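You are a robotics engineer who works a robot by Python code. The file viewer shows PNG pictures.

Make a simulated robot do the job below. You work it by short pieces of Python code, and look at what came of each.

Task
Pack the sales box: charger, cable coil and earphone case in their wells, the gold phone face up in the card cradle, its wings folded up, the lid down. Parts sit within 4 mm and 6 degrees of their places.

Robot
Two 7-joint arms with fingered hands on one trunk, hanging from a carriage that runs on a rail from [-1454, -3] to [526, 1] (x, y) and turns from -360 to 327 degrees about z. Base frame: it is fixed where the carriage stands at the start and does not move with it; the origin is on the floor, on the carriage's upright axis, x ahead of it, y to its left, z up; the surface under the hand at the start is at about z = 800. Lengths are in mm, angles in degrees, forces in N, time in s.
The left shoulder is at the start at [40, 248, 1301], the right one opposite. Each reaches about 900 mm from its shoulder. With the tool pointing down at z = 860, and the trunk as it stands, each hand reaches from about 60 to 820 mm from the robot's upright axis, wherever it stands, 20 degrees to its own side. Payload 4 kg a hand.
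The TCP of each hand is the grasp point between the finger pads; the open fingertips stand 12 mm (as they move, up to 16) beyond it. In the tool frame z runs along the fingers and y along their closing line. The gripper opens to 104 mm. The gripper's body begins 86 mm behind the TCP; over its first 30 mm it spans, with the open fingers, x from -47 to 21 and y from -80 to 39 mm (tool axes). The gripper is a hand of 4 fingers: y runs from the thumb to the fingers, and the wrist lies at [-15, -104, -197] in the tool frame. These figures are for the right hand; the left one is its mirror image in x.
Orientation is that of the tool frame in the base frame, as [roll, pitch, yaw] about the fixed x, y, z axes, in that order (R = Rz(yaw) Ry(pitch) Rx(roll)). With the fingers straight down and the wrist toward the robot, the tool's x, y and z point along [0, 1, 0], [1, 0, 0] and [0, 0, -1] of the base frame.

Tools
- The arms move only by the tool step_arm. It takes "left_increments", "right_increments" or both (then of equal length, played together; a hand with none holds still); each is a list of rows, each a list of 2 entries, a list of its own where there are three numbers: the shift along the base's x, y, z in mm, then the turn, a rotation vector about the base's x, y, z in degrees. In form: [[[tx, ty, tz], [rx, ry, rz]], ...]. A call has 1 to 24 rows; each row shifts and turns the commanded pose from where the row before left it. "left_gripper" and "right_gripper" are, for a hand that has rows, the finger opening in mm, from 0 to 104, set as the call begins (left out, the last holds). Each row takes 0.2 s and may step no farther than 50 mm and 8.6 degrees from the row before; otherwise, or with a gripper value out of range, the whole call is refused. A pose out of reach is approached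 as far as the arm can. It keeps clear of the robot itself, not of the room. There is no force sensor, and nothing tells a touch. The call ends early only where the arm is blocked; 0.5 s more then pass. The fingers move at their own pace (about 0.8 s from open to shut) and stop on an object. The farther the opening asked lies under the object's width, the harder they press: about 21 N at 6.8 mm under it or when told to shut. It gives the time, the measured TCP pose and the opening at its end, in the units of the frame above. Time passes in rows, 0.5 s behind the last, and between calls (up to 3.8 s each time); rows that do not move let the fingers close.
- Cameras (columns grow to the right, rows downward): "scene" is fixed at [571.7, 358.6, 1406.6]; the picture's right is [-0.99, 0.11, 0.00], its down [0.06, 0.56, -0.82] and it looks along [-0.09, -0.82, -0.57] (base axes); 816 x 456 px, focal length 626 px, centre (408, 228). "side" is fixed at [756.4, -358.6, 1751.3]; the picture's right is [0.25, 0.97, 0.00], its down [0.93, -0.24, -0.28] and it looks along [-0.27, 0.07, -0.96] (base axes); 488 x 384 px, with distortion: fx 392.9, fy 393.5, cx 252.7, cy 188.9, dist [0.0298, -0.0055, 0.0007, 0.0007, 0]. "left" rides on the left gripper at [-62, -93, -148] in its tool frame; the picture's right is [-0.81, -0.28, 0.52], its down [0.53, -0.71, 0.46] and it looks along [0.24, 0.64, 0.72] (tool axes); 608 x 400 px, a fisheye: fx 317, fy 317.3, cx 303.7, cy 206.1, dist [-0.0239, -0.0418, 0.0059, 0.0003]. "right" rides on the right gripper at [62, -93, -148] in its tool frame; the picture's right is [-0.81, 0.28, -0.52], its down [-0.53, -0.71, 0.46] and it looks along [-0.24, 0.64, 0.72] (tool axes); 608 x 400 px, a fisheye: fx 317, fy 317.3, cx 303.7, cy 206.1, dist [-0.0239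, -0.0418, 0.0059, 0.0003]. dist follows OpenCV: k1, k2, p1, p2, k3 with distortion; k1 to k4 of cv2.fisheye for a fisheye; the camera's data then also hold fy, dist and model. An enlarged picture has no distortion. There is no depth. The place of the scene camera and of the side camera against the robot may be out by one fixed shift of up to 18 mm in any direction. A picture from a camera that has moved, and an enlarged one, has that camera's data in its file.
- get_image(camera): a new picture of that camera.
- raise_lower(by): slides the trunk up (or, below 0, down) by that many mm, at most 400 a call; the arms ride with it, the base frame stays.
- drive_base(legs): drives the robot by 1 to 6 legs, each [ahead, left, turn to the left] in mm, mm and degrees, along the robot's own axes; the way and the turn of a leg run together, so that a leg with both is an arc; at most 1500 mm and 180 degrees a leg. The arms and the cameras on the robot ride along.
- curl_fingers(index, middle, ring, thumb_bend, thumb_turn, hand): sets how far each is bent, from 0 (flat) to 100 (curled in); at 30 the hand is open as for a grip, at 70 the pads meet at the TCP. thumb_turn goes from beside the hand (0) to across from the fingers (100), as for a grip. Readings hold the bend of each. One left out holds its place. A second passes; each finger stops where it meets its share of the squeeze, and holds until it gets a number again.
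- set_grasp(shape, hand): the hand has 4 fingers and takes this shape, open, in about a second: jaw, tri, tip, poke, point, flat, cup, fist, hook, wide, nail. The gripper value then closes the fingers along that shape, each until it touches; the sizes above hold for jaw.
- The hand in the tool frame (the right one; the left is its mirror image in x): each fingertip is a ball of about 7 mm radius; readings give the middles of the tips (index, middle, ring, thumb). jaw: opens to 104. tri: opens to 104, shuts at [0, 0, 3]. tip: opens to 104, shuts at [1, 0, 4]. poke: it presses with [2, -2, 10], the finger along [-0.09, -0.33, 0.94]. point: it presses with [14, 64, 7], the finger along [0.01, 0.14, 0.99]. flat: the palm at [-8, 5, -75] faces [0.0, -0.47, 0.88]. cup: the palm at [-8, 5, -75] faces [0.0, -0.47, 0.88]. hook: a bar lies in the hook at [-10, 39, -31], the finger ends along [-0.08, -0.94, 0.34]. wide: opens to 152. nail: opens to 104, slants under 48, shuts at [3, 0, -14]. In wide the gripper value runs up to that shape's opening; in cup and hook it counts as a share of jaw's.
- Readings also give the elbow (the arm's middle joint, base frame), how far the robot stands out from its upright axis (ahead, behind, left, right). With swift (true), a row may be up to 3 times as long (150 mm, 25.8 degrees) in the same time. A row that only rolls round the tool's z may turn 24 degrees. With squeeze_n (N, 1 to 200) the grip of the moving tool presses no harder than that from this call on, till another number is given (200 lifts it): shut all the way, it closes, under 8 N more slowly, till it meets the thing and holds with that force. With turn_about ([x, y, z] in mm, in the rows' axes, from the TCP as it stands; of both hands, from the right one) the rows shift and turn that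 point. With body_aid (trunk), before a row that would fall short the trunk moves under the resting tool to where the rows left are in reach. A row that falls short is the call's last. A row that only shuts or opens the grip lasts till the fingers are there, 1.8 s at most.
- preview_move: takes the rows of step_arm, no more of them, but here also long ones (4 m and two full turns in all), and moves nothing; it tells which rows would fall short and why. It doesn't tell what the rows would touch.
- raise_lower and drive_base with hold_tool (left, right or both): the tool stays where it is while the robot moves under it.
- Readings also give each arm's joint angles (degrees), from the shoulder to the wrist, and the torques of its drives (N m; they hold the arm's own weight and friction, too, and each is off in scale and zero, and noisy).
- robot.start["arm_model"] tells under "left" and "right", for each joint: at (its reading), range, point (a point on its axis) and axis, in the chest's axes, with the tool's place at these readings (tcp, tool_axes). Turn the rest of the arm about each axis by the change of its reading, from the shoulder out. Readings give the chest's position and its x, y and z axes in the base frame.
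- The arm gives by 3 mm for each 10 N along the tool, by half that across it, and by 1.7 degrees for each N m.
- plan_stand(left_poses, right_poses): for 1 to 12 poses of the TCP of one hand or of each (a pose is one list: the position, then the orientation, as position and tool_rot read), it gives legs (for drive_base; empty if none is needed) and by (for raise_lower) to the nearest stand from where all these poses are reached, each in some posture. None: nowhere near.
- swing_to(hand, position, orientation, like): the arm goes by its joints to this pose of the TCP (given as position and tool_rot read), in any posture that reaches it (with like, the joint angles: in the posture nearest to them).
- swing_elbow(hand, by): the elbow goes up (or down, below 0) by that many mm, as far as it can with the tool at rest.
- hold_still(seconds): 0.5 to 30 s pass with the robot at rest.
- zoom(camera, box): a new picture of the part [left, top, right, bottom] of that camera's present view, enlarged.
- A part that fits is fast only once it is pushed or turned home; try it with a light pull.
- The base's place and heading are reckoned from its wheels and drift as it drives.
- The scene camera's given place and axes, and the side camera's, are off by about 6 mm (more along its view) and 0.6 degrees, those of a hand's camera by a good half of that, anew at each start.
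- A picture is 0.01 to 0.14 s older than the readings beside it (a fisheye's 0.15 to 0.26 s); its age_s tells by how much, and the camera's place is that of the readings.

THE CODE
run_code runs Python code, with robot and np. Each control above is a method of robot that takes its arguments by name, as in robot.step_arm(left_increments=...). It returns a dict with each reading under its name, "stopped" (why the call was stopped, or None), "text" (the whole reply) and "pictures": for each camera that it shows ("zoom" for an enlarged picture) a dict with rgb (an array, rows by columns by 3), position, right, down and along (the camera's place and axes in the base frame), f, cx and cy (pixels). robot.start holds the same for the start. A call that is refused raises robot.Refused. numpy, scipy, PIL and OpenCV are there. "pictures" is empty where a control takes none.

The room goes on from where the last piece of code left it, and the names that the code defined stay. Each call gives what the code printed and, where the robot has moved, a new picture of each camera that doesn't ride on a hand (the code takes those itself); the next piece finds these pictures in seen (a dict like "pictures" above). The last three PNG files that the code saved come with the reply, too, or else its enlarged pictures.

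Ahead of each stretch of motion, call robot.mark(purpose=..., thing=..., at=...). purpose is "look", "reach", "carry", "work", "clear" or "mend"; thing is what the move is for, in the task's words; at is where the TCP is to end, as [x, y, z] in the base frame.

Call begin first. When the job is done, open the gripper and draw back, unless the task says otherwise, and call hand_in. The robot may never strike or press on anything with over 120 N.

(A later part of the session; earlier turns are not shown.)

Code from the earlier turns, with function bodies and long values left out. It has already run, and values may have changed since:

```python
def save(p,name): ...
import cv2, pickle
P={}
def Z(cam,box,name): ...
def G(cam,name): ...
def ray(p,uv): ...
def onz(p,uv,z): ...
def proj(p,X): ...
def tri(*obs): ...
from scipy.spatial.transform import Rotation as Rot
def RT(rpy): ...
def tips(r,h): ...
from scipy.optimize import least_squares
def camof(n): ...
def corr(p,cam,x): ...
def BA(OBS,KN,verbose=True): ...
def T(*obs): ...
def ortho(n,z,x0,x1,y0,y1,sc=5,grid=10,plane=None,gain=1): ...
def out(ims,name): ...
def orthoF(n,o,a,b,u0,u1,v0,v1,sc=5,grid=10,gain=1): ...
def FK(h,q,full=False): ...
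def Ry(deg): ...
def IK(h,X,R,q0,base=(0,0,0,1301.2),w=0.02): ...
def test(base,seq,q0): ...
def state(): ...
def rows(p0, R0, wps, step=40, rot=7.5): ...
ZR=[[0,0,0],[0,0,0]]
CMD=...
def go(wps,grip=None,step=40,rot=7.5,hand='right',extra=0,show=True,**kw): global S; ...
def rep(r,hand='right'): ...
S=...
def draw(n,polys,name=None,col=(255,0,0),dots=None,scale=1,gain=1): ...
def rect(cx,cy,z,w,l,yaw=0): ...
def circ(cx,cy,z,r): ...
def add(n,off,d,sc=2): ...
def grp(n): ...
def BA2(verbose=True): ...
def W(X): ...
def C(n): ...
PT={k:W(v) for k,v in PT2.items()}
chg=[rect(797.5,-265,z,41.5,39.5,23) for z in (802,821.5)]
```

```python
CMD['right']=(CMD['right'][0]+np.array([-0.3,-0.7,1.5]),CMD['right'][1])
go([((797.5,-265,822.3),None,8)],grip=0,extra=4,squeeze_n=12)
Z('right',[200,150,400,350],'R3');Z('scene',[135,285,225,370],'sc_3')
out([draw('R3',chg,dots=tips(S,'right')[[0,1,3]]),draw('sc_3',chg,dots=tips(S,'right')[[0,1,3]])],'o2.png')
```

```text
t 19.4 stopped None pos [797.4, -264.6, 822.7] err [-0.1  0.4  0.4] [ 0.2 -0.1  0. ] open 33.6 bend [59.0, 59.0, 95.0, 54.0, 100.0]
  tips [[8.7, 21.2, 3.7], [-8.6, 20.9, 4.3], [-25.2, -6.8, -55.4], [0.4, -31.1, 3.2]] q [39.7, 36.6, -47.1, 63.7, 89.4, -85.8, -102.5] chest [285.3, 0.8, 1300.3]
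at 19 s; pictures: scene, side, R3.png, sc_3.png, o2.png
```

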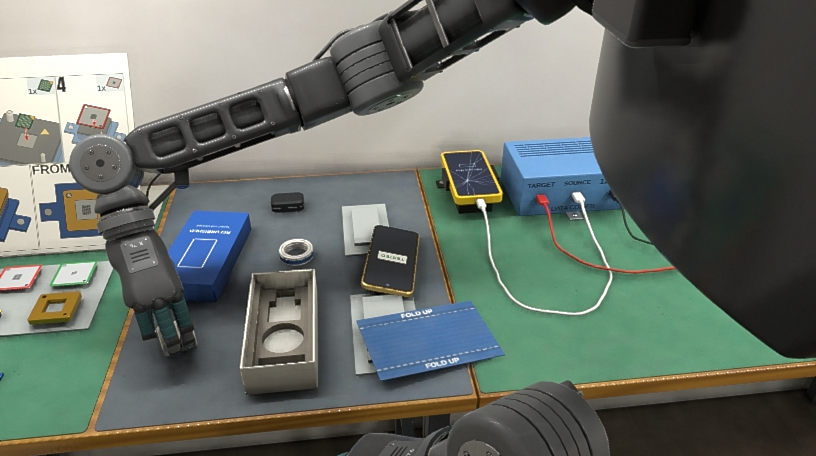

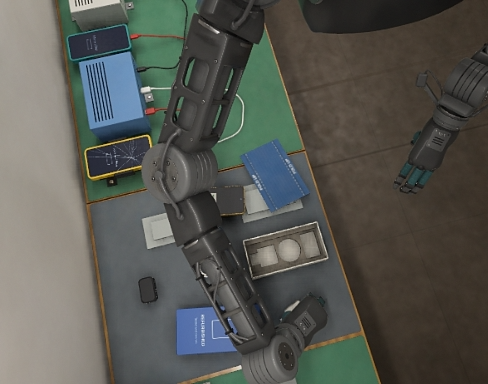

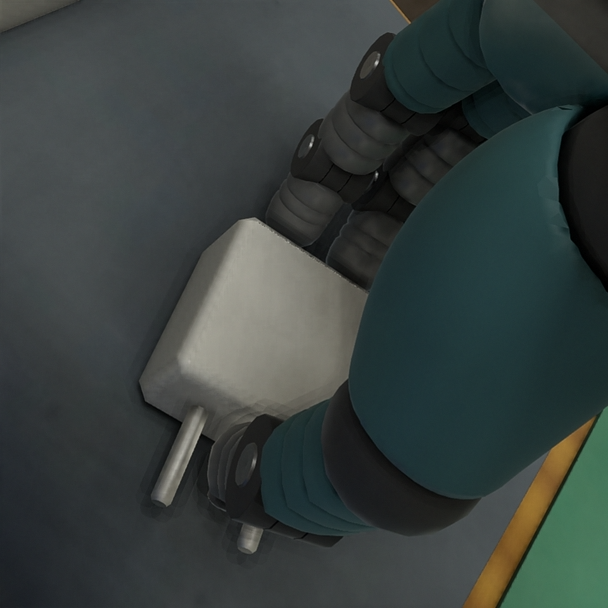

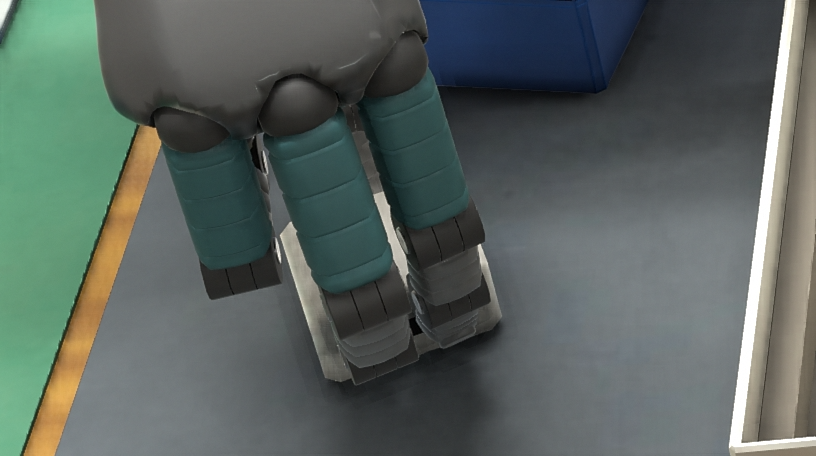

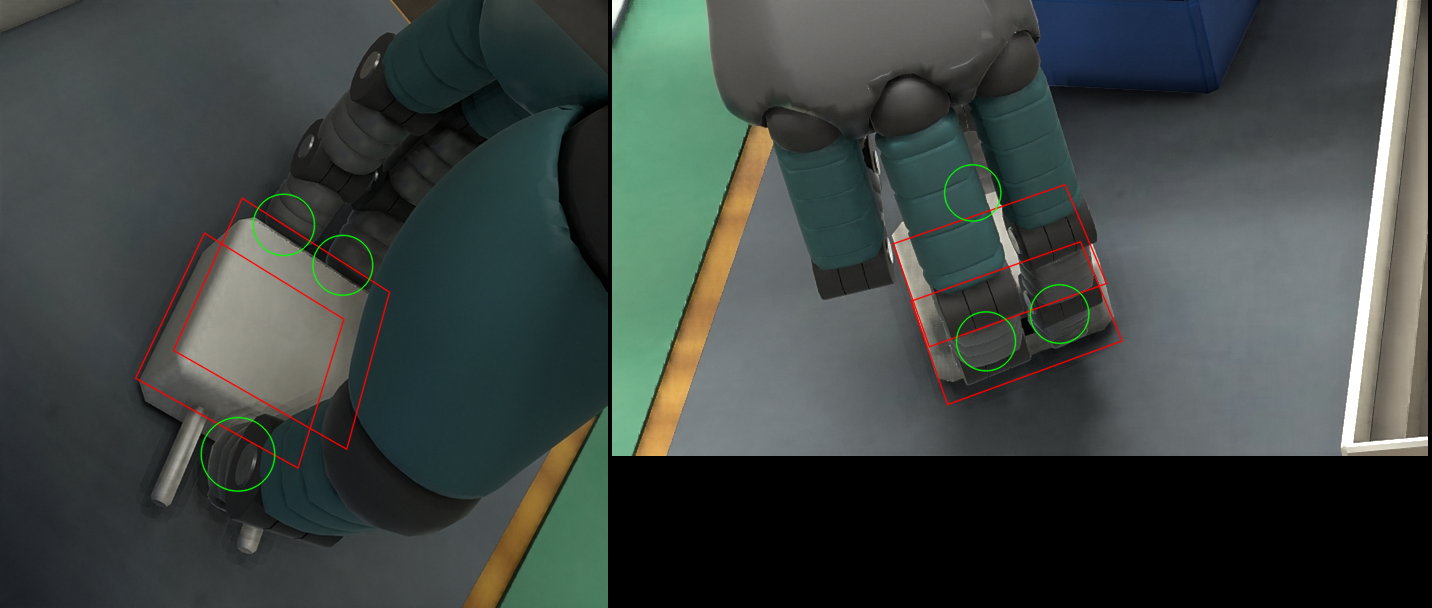

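```python
robot.mark(purpose='carry',thing='charger',at=[660.3,-294.8,828])
go([((797.5,-265,850),None,15),((770,-271,888),Ry(108),30),((680,-291,888),Ry(92),32),((660.3,-294.8,876),Ry(90),15),((660.3,-294.8,850),None,13)])
Z('right',[170,150,400,380],'R4');Z('scene',[235,255,335,345],'sc_4');Z('left',[300,0,440,90],'L4')
BOX=[np.array([PT[k] for k in 'ABCD']),rect(660.3,-299.6,816.3,43.6,41.8),circ(660.2,-247.6,816.3,27),rect(660.2,-196.3,816.3,58,35.6)]
chg=[rect(660.3,-299.6,z,41.5,39.5,0) for z in (829.5,849)]
out([draw('R4',chg+BOX,dots=tips(S,'right')[[0,1,3]]),draw('sc_4',chg+BOX,dots=tips(S,'right')[[0,1,3]])],'o2.png')
save(P['R4'],'R4.png')
```

```text
t 22.1 stopped None pos [660.9, -295.2, 848.3] err [ 0.6 -0.4 -1.7] [ 0.  -0.1 -0. ] open 32.1 bend [59.0, 60.0, 100.0, 55.0, 100.0]
  tips [[8.7, 21.2, 3.7], [-9.4, 20.1, 3.8], [-25.1, -5.8, -64.8], [-0.2, -29.1, 3.3]] q [11.2, 67.7, -38.9, 105.4, 98.5, -57.9, -76.7] chest [285.3, 0.8, 1299.9]
at 22 s; pictures: scene, side, L4.png, o2.png, R4.png
```

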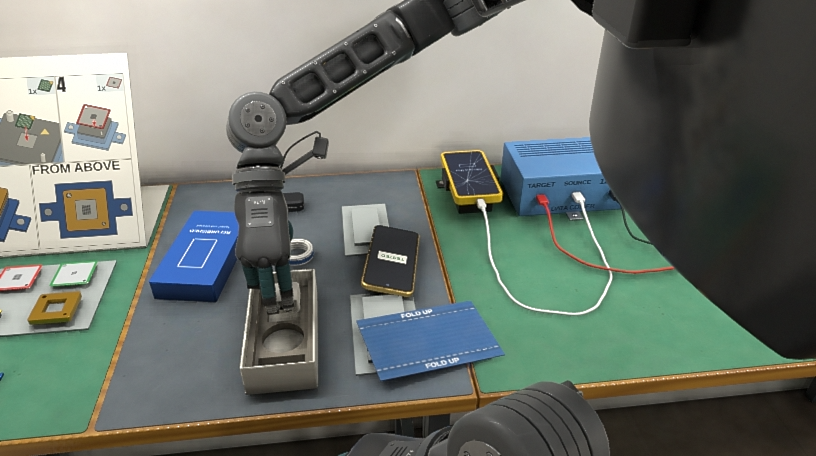

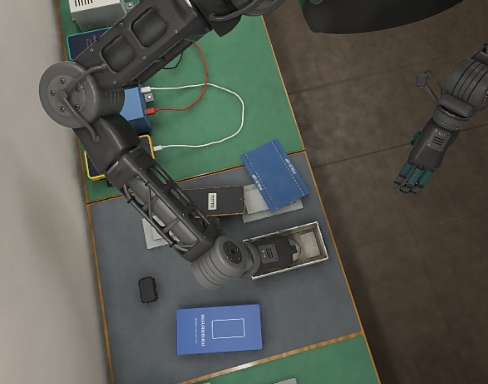

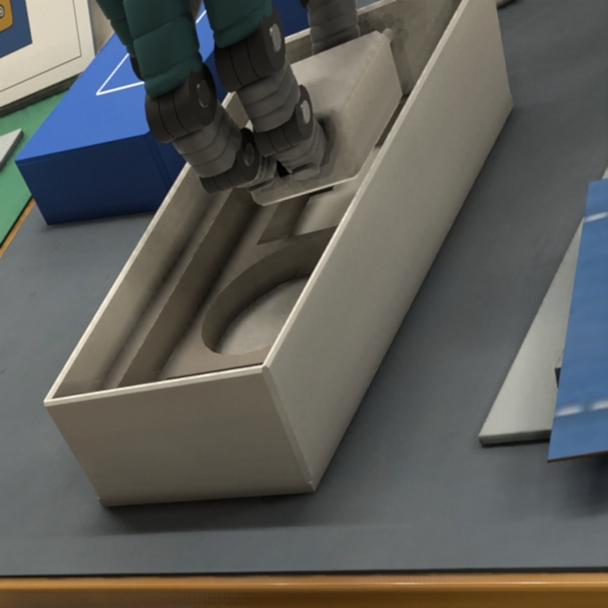

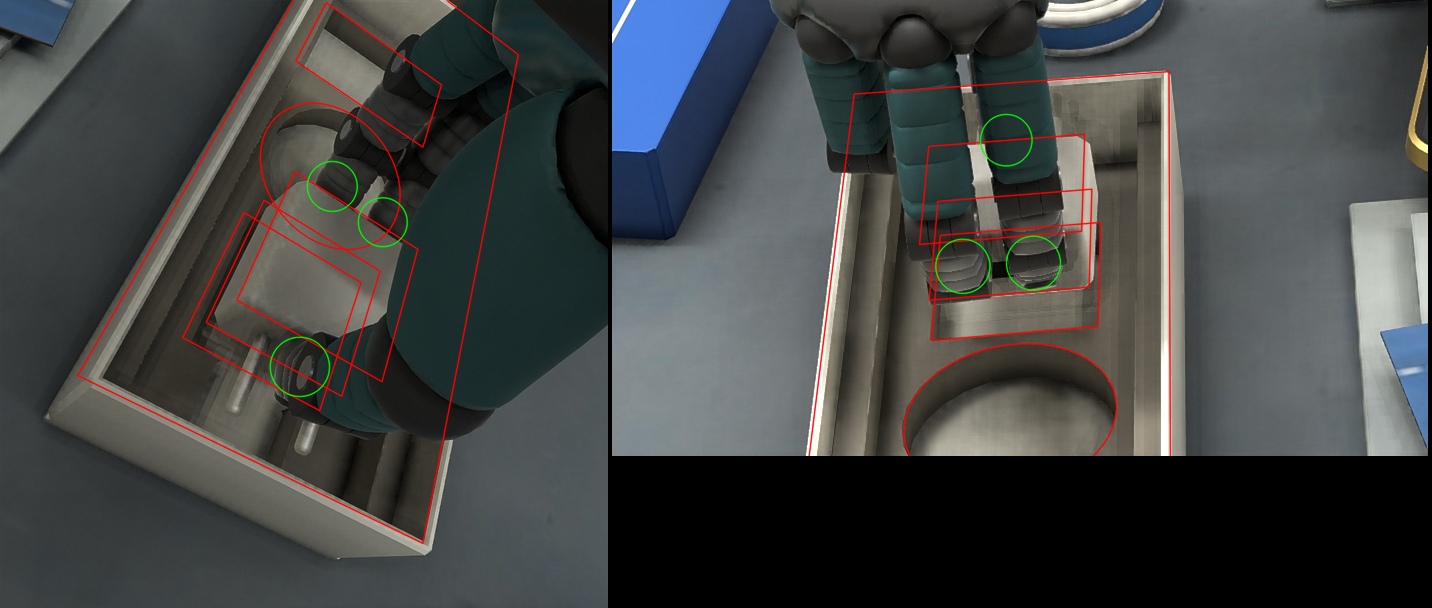

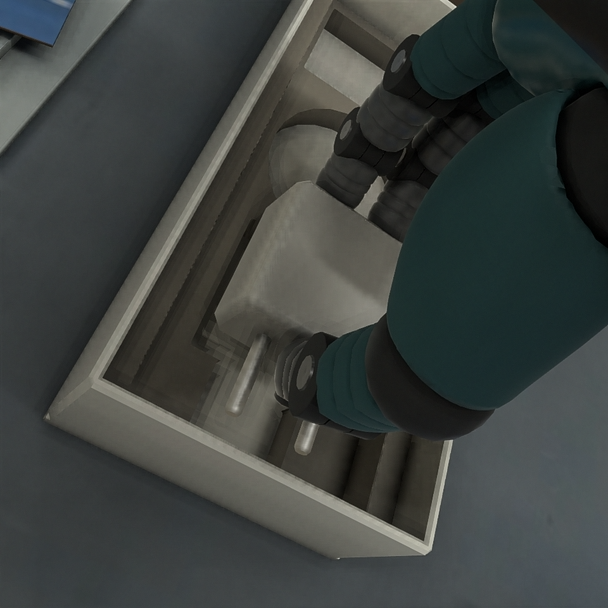

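```python
def reloc(n,obs,rot=True):
    q0=C(n)
    def mk(x):
        q=dict(q0); q['position']=q0['position']+x[:3]; Rg=Rot.from_rotvec(np.radians(x[3:])).as_matrix()
        for k in('right','down','along'): q[k]=Rg@q0[k]
        return q
    def f(x):
        q=mk(x); return np.concatenate([(proj(q,PT[k] if isinstance(k,str) else k)[0]-uv)/1.0 for k,uv in obs]+[x[:3]/1.2,x[3:]/0.12])
    o=least_squares(f,np.zeros(6)); print('reloc',o.x,o.fun[:-6].round(1)); return mk(o.x)
def cbox(c,dims,yaw,ch=2.3,R=None):
    h=np.array(dims)/2; V=[]
    for sx in(-1,1):
        for sy in(-1,1):
            for sz in(-1,1):
                sg=np.array([sx,sy,sz])
                for k in range(3):
                    v=h.copy(); v[k]-=ch; V.append(v*sg)
    R=Rot.from_euler('z',yaw,degrees=True).as_matrix() if R is None else R
    return np.array(V)@R.T+np.array(c)
def sil(q,V,im=None,scale=2,col=(255,0,0),gain=1):
    q=C(q) if isinstance(q,str) else q
    if im is None: im=draw(q,[],scale=scale,gain=gain)
    uv=((proj(q,V)+.5)*scale-.5).astype(np.float32); hl=cv2.convexHull(uv)[:,0]
    cv2.polylines(im,[np.round(hl*16).astype(np.int32)],True,col,1,cv2.LINE_AA,4); return im
def prongs(c,yaw):
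    R=Rot.from_euler('z',yaw,degrees=True).as_matrix()
    return [np.array([[sx*9.5,-19.75,0],[sx*9.5,-39,0]])@R.T+c for sx in(-1,1)]
# model check on the resting charger
c0=np.array([812.9,-283.9,811.8]); V=cbox(c0,(41.5,39.5,23.4),23)
out([sil('sd_ch',V,draw('sd_ch',prongs(c0,23),scale=2))[150:650,220:720],sil('sc_ch',V,draw('sc_ch',prongs(c0,23)),scale=1)[:,200:600],sil('R2_ch',V,draw('R2_ch',prongs(c0,23),scale=2))[450:1100,150:680]],'o1.png')
q4=reloc('R4',[('B',(90,379)),('A',(431,552)),('w--',(195,344))])
c1=np.array([660.3,-299.6,839.3]); V=cbox(c1,(41.5,39.5,23.4),0)
Z('scene',[255,275,315,325],'sc_4')
out([sil(q4,V,draw(q4,prongs(c1,0)+BOX,scale=2,gain=1.5))[300:1150,130:900],sil('sc_4',V,draw('sc_4',BOX,gain=1.2),scale=1)[:,150:700]],'o2.png')
```

```text
reloc [-2.4  -0.   -0.23  0.    0.07  0.3 ] [ 0.2  2.6  1.3 -1.8 -2.1 -1.6]
at 22 s; pictures: o1.png, sc_4.png, o2.png
```

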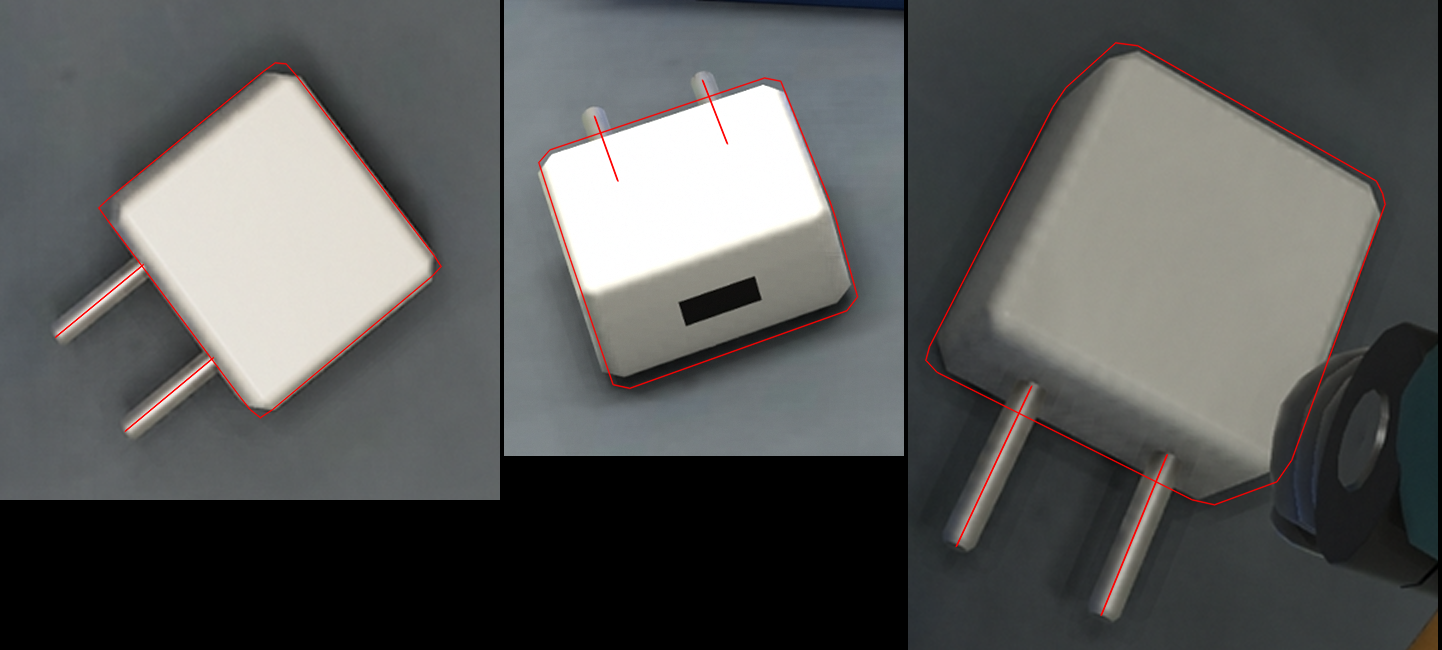

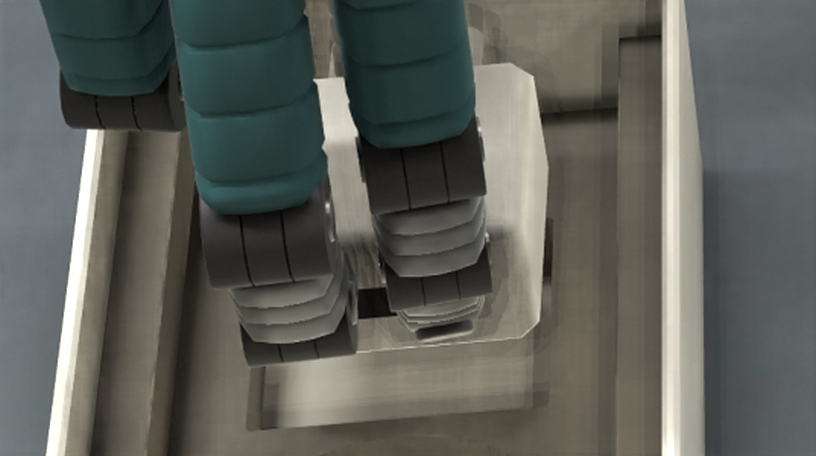

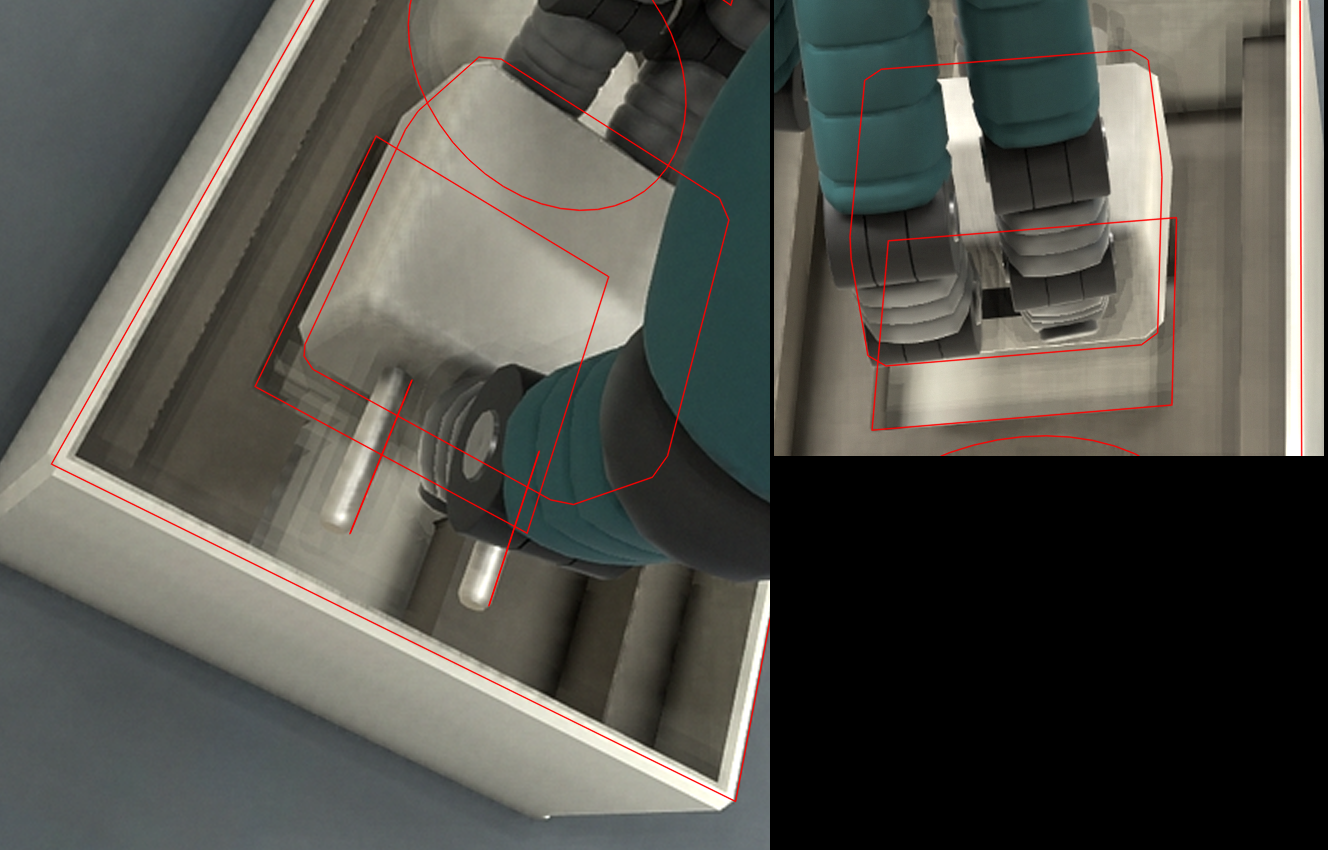

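```python
go([((661.6,-295.5,843),None,8),((661.6,-295.5,829),None,5)])
Z('right',[170,150,400,380],'R4');Z('scene',[255,280,315,330],'sc_4')
c1=np.array([660.3,-299.6,817.5]); V=cbox(c1,(41.5,39.5,23.4),0)
out([sil('R4',V,draw('R4',prongs(c1,0)+BOX,scale=2,gain=1.5))[300:1150,130:900],sil('sc_4',V,draw('sc_4',BOX,gain=1.2),scale=1)[:,150:700]],'o2.png')
```

```text
t 23.2 stopped None pos [663.0, -294.0, 828.5] err [ 1.4  1.5 -0.5] [ 0.  -0.1 -0. ] open 32.2 bend [59.0, 60.0, 100.0, 55.0, 100.0]
  tips [[8.8, 19.5, 4.5], [-9.4, 20.1, 3.8], [-25.1, -5.8, -64.8], [-0.2, -29.1, 3.3]] q [11.1, 65.4, -39.8, 102.6, 97.3, -57.5, -78.3] chest [285.3, 0.8, 1299.9]
at 23 s; pictures: scene, side, R4.png, sc_4.png, o2.png
```

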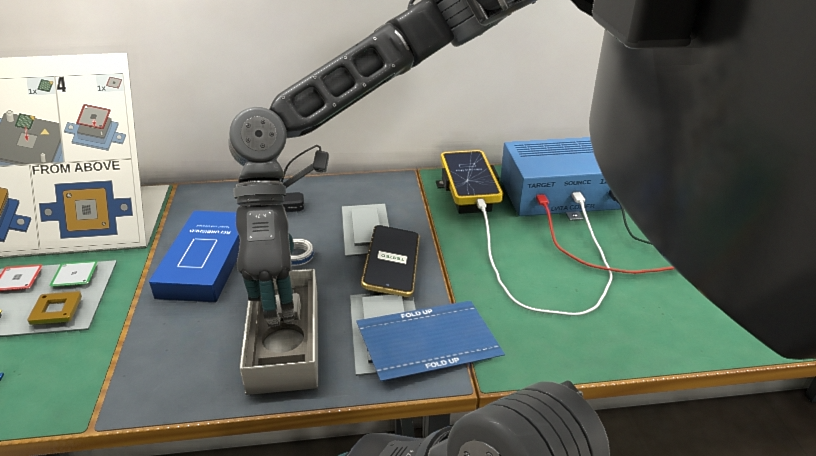

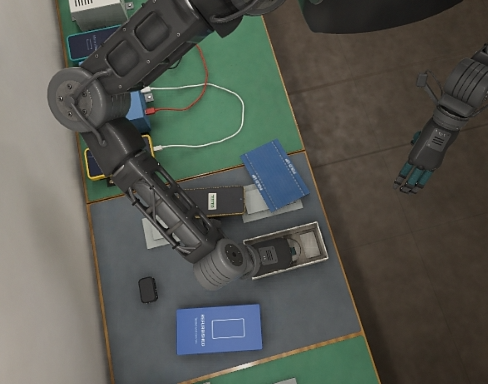

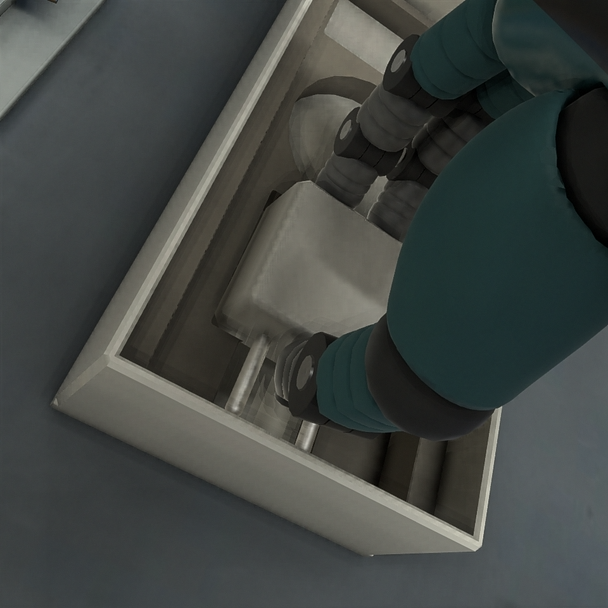

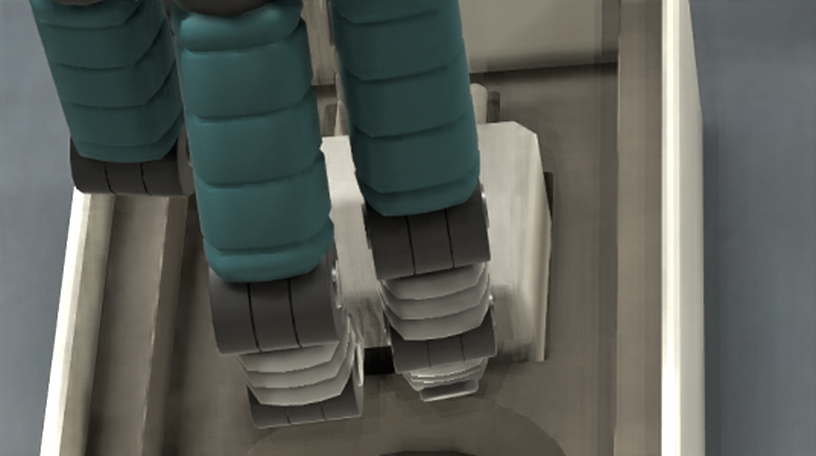

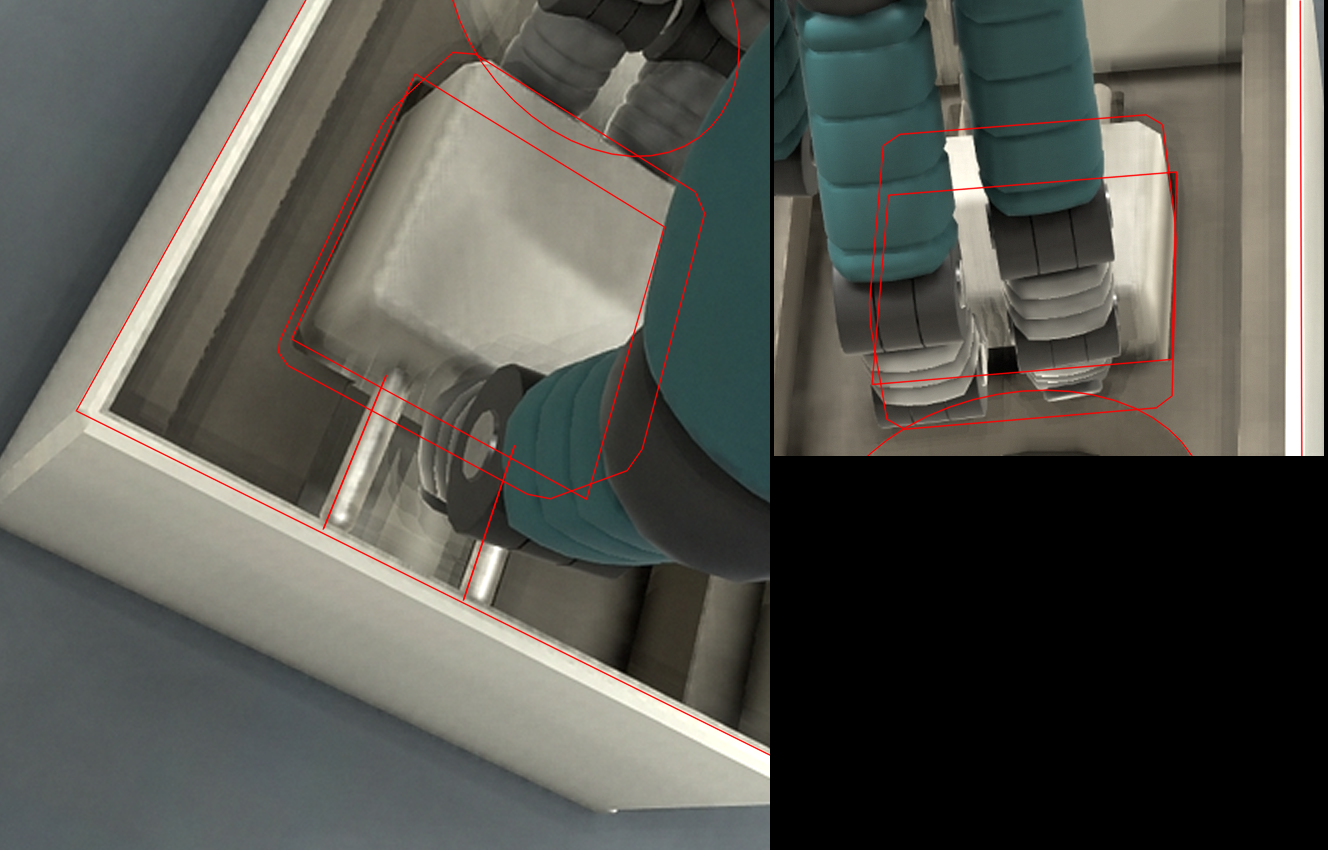

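```python
def go(wps,grip=None,step=40,rot=7.5,hand='right',extra=0,pre=0,show=True,**kw):
    global S
    rw=[ZR]*pre+rows(*CMD[hand],wps,step,rot)+[ZR]*extra
    a={hand+'_increments':rw}
    if grip is not None: a[hand+'_gripper']=grip
    r=robot.step_arm(**a,**kw); S=r
    R=CMD[hand][1]
    for w in wps:
        if w[1] is not None: R=w[1]
    if wps: CMD[hand]=(np.array(wps[-1][0],float),R)
    if show: rep(r,hand)
    return r
robot.mark(purpose='clear',thing='charger',at=[661.6,-295.5,875])
go([((661.6,-295.5,840),None,11),((661.6,-297,875),None,20)],grip=50,pre=2)
robot.mark(purpose='reach',thing='cable coil',at=[649,-419,815.5])
go([((656,-360,882),None,35),((649.2,-419,868),None,32),((649.2,-419,845),None,15)],grip=25)
Z('right',[170,150,400,380],'R5');Z('scene',[245,215,345,345],'sc_5')
coil=[circ(648.2,-440.5,813.5,25.75),circ(648.2,-440.5,813.5,17.25)]
out([draw('R5',coil+BOX,dots=tips(S,'right')[[0,1,3]]),draw('sc_5',coil+BOX,dots=tips(S,'right')[[0,1,3]])],'o2.png')
```

```text
t 25.3 stopped None pos [659.5, -296.0, 876.3] err [-2.1  1.   1.3] [ 0.  -0.1 -0. ] open 50.4 bend [50.0, 50.0, 95.0, 51.0, 100.0]
  tips [[7.9, 32.2, 4.5], [-7.2, 32.6, 3.6], [-25.6, -7.6, -55.6], [0.7, -33.1, 3.5]] q [11.4, 70.6, -37.0, 108.7, 100.1, -58.9, -74.5] chest [285.3, 0.9, 1299.8]
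t 27.0 stopped None pos [648.7, -417.2, 844.7] err [-0.5  1.8 -0.3] [ 0.  -0.1 -0. ] open 23.5 bend [60.0, 61.0, 95.0, 61.0, 100.0]
  tips [[8.5, 19.0, 4.7], [-9.4, 17.9, 3.5], [-24.5, -6.9, -55.3], [0.6, -19.5, 3.3]] q [3.0, 76.9, -32.7, 94.3, 115.2, -60.7, -98.1] chest [285.3, 0.7, 1299.9]
at 27 s; pictures: scene, side, R5.png, sc_5.png, o2.png
```

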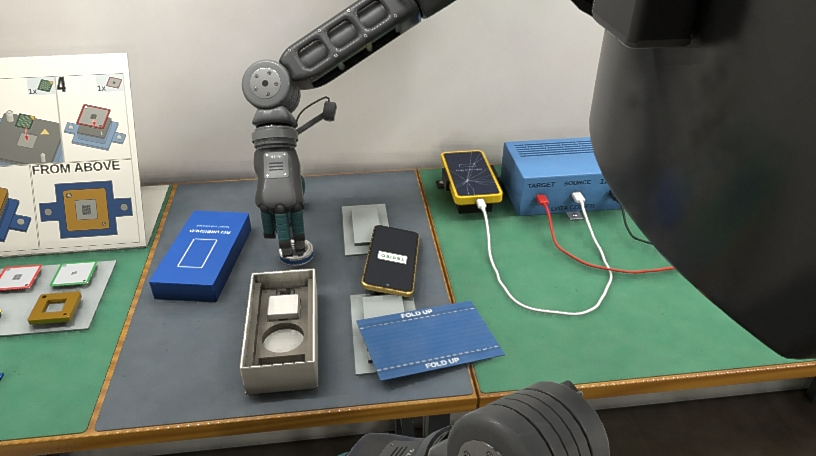

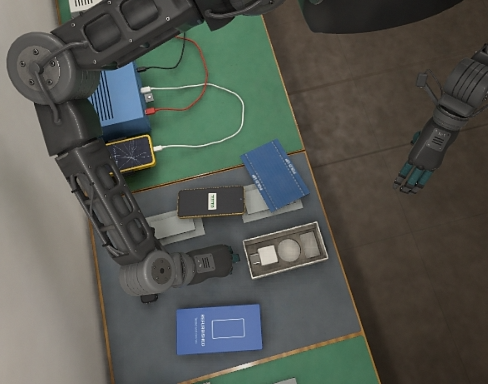

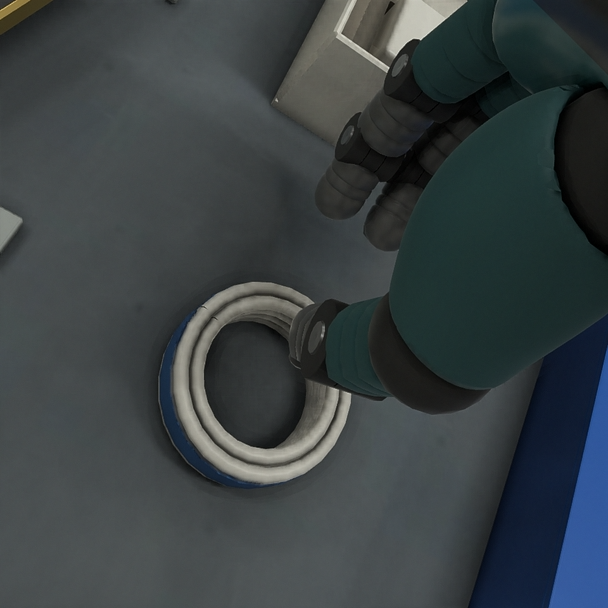

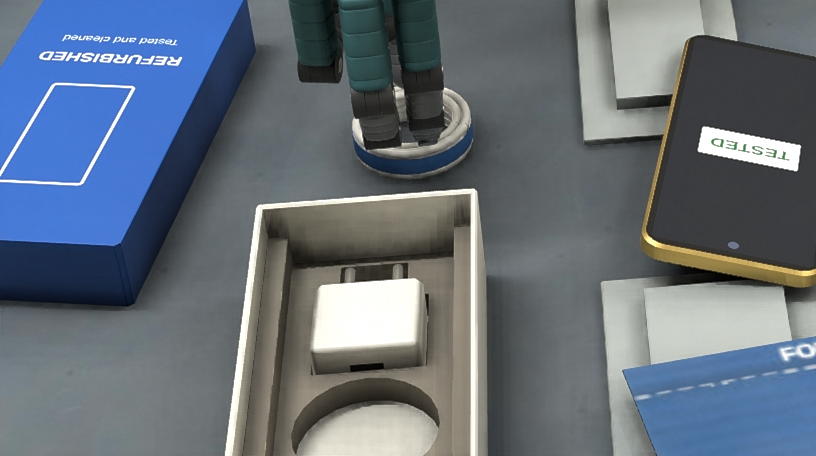

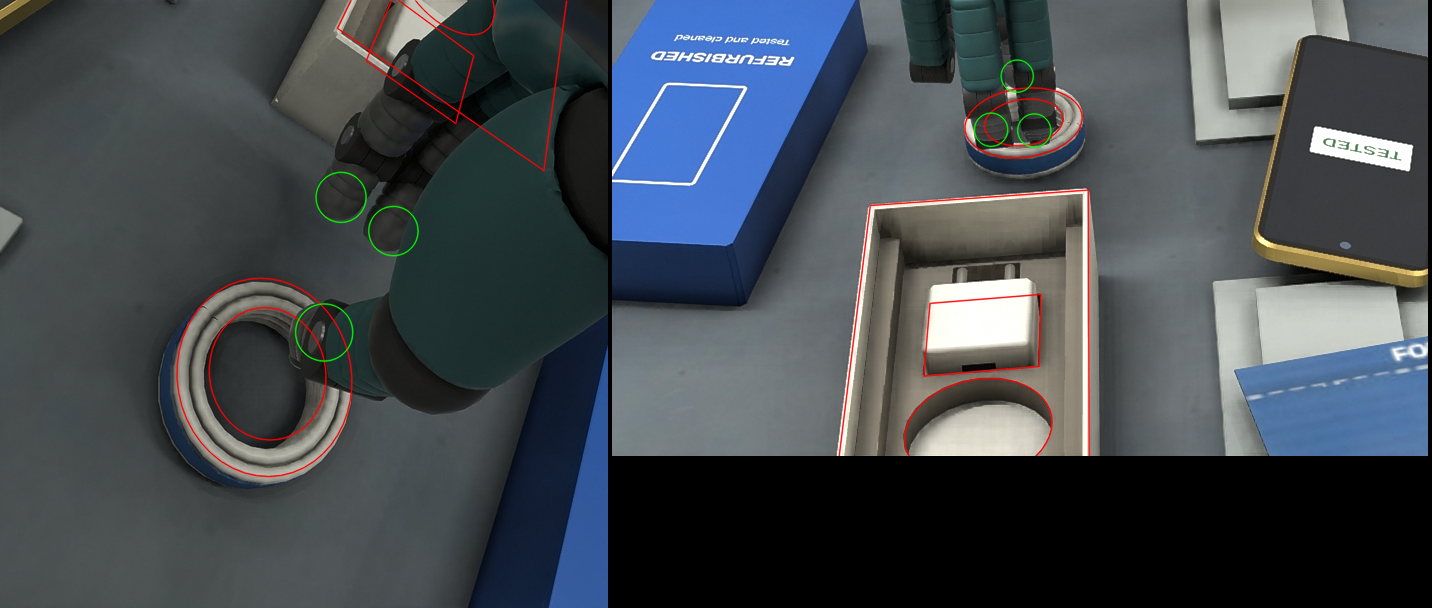

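```python
r=go([((649,-418.5,825),None,10),((649,-418.5,815.5),None,5)])
if r['right_position'][2]<819:
    go([],grip=0,extra=3,squeeze_n=10)
Z('right',[190,190,370,370],'R5');Z('scene',[260,215,335,280],'sc_5')
```

```text
t 28.4 stopped None pos [648.9, -417.2, 815.5] err [-0.1  1.3  0. ] [ 0.  -0.1 -0. ] open 23.5 bend [60.0, 60.0, 95.0, 61.0, 100.0]
  tips [[8.5, 19.0, 4.7], [-9.4, 17.9, 3.5], [-24.5, -6.9, -55.3], [0.6, -19.5, 3.3]] q [3.9, 72.3, -34.0, 90.0, 112.3, -61.1, -99.8] chest [285.3, 0.8, 1299.8]
t 30.1 stopped None pos [648.8, -417.2, 815.5] err [-0.2  1.3  0. ] [ 0.  -0.1 -0. ] open 0.6 bend [70.0, 70.0, 99.0, 68.0, 100.0]
  tips [[9.1, 6.6, 3.9], [-7.7, 7.0, 4.1], [-25.0, -7.2, -61.3], [-0.3, -11.0, 2.9]] q [3.9, 72.3, -33.9, 90.0, 112.3, -61.1, -99.8] chest [285.3, 0.8, 1299.8]
at 30 s; pictures: scene, side, R5.png, sc_5.png
```

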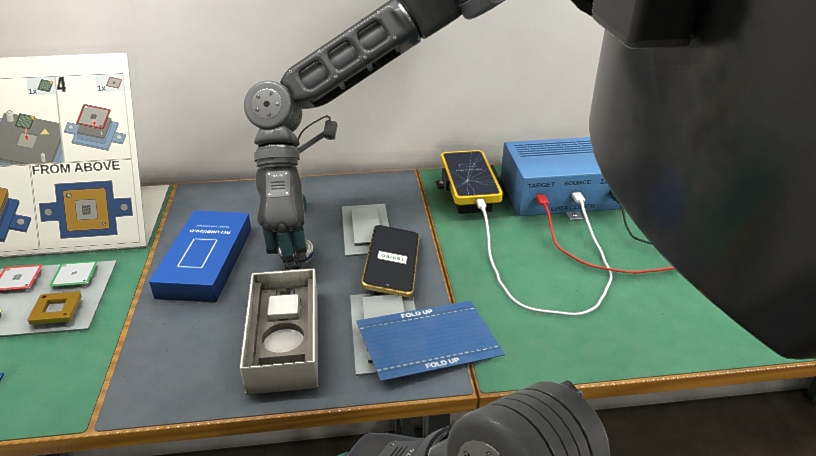

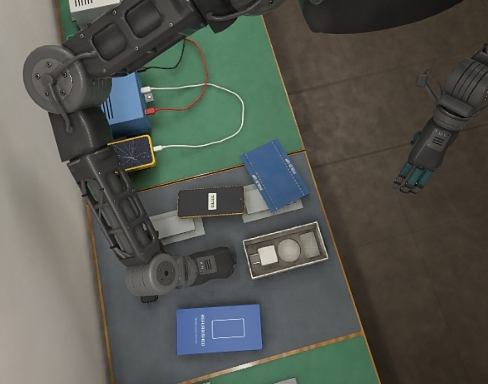

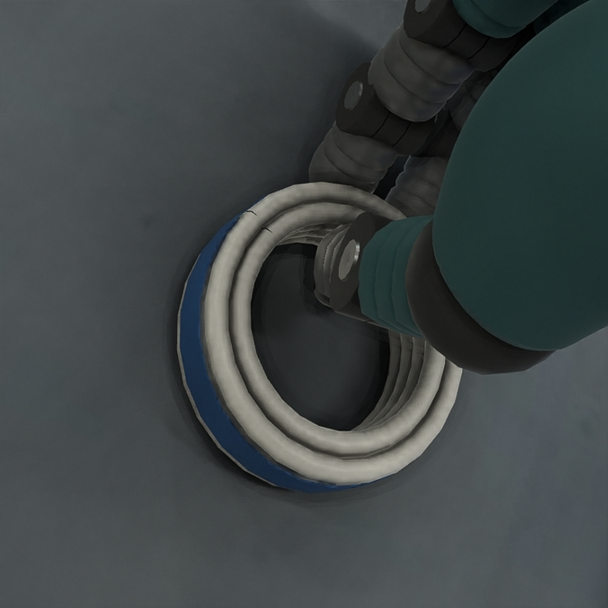

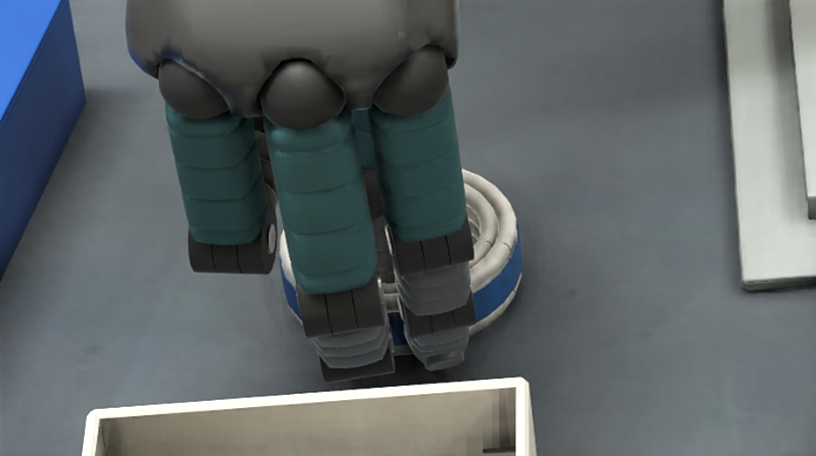

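```python
robot.mark(purpose='carry',thing='cable coil',at=[661.2,-225.5,828])
go([((649,-418.5,840),None,12),((650,-405,880),None,25),((659,-255,880),None,38),((661.2,-225.5,868),None,18),((661.2,-225.5,846),None,11)])
Z('right',[170,150,400,380],'R6');Z('scene',[245,295,325,365],'sc_6');Z('left',[320,0,420,80],'L6')
coil=[circ(660.2,-247.6,z,25.75) for z in (833,843.5)]
out([draw('R6',coil+BOX,scale=2,gain=1.5)[150:1150,130:900],draw('sc_6',coil+BOX,gain=1.2)[:,150:700]],'o2.png')
```

```text
t 33.2 stopped None pos [660.3, -226.4, 846.4] err [-0.9 -0.9  0.4] [ 0.  -0.1 -0. ] open 0.4 bend [69.0, 70.0, 100.0, 68.0, 100.0]
  tips [[9.1, 6.6, 3.9], [-7.7, 7.0, 4.1], [-25.0, -5.0, -65.7], [-0.5, -10.3, 2.9]] q [13.8, 60.4, -41.9, 109.4, 87.6, -58.2, -65.2] chest [285.3, 0.8, 1300.6]
at 33 s; pictures: scene, side, sc_6.png, L6.png, o2.png
```

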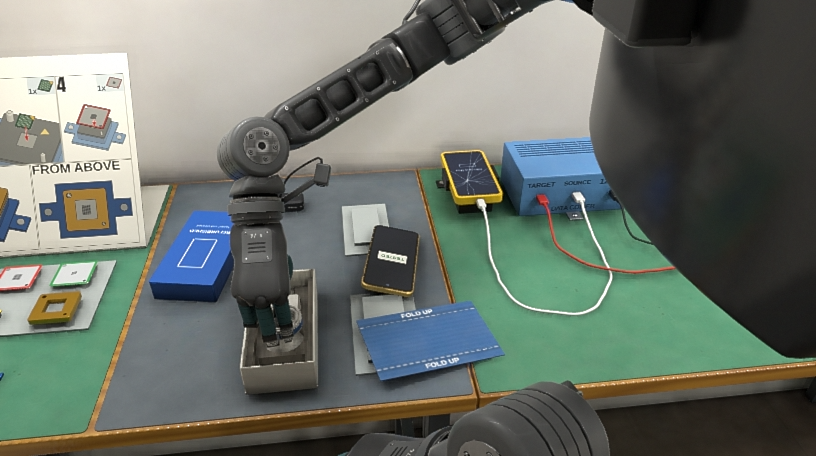

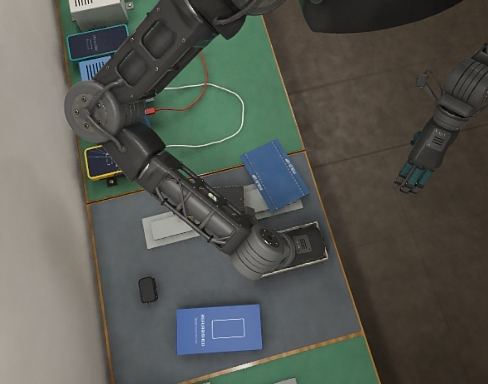

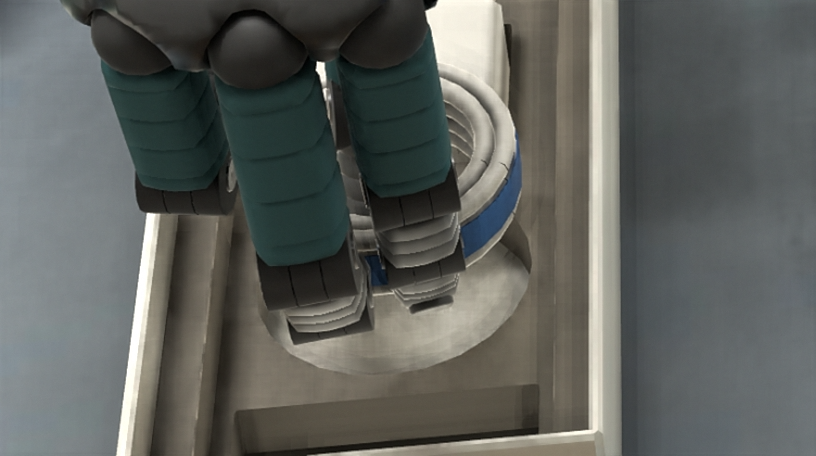

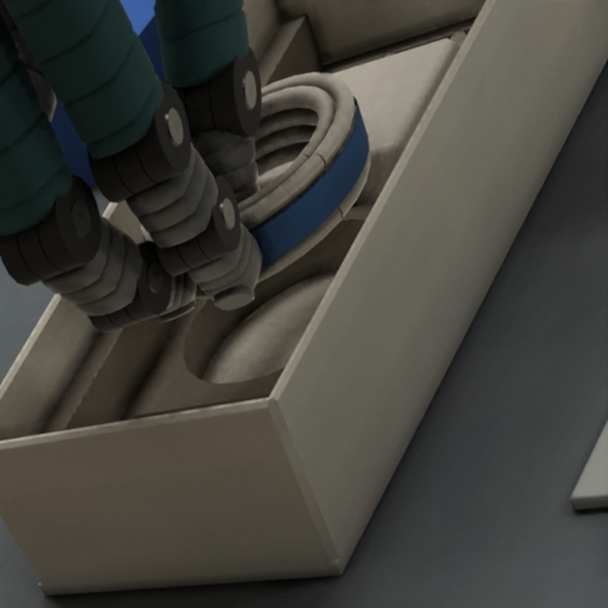

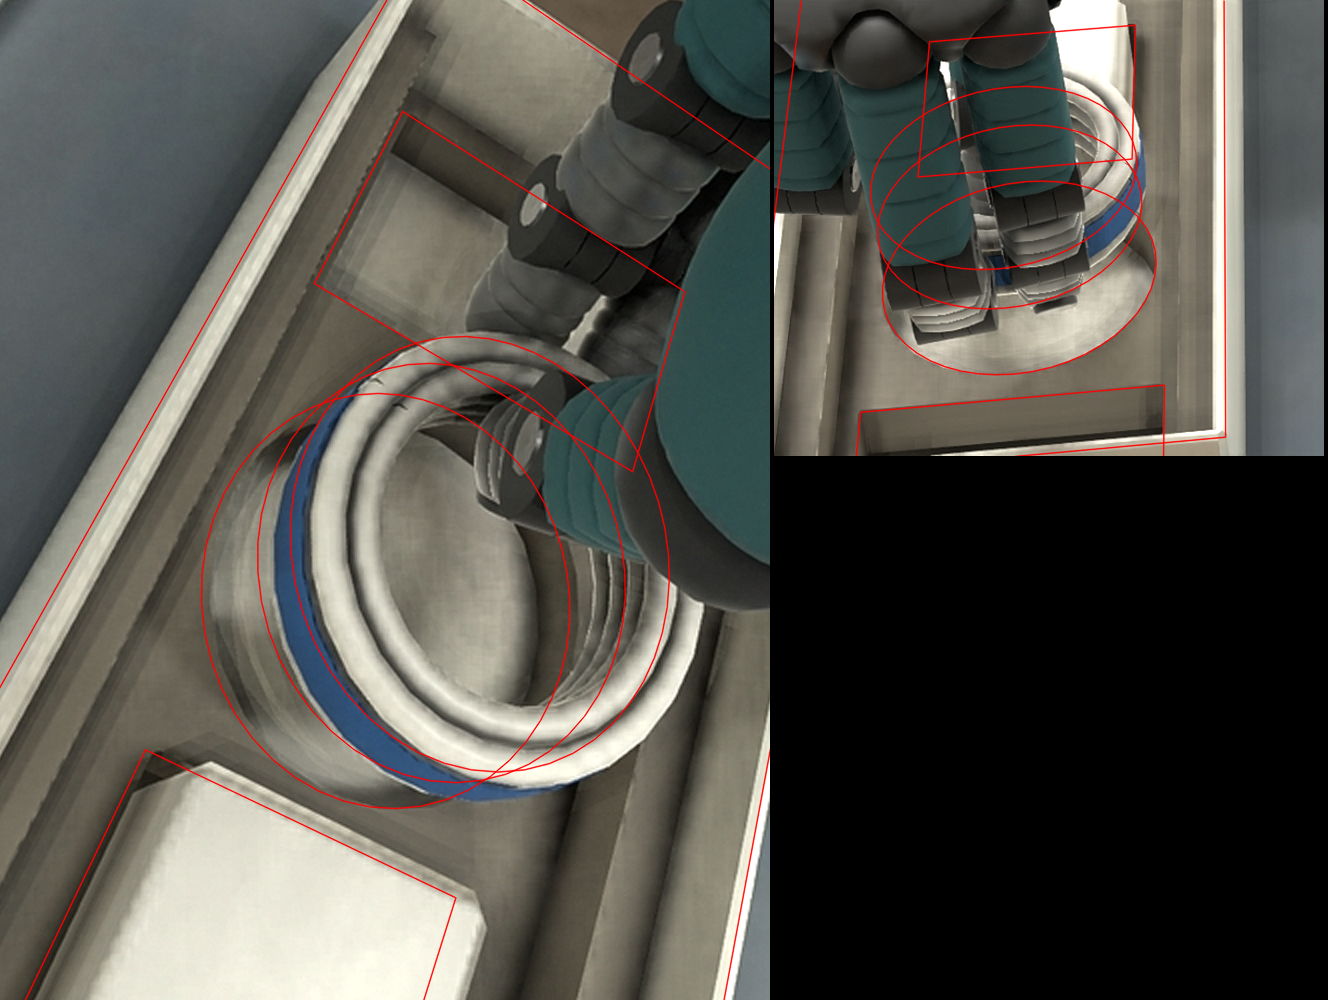

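```python
out([draw('R6',[],scale=3,gain=1.5)[650:1500,550:1300],draw('sc_6',[],scale=3,gain=1.2)[150:950,1000:1650]],'o1.png')
out([draw('L6',[],scale=3,gain=1.6)[150:950,600:1200],ortho('sd_coil',813.5,615,682,-475,-408,10,grid=5)],'o2.png')
```

```text
at 33 s; pictures: o1.png, o2.png
```

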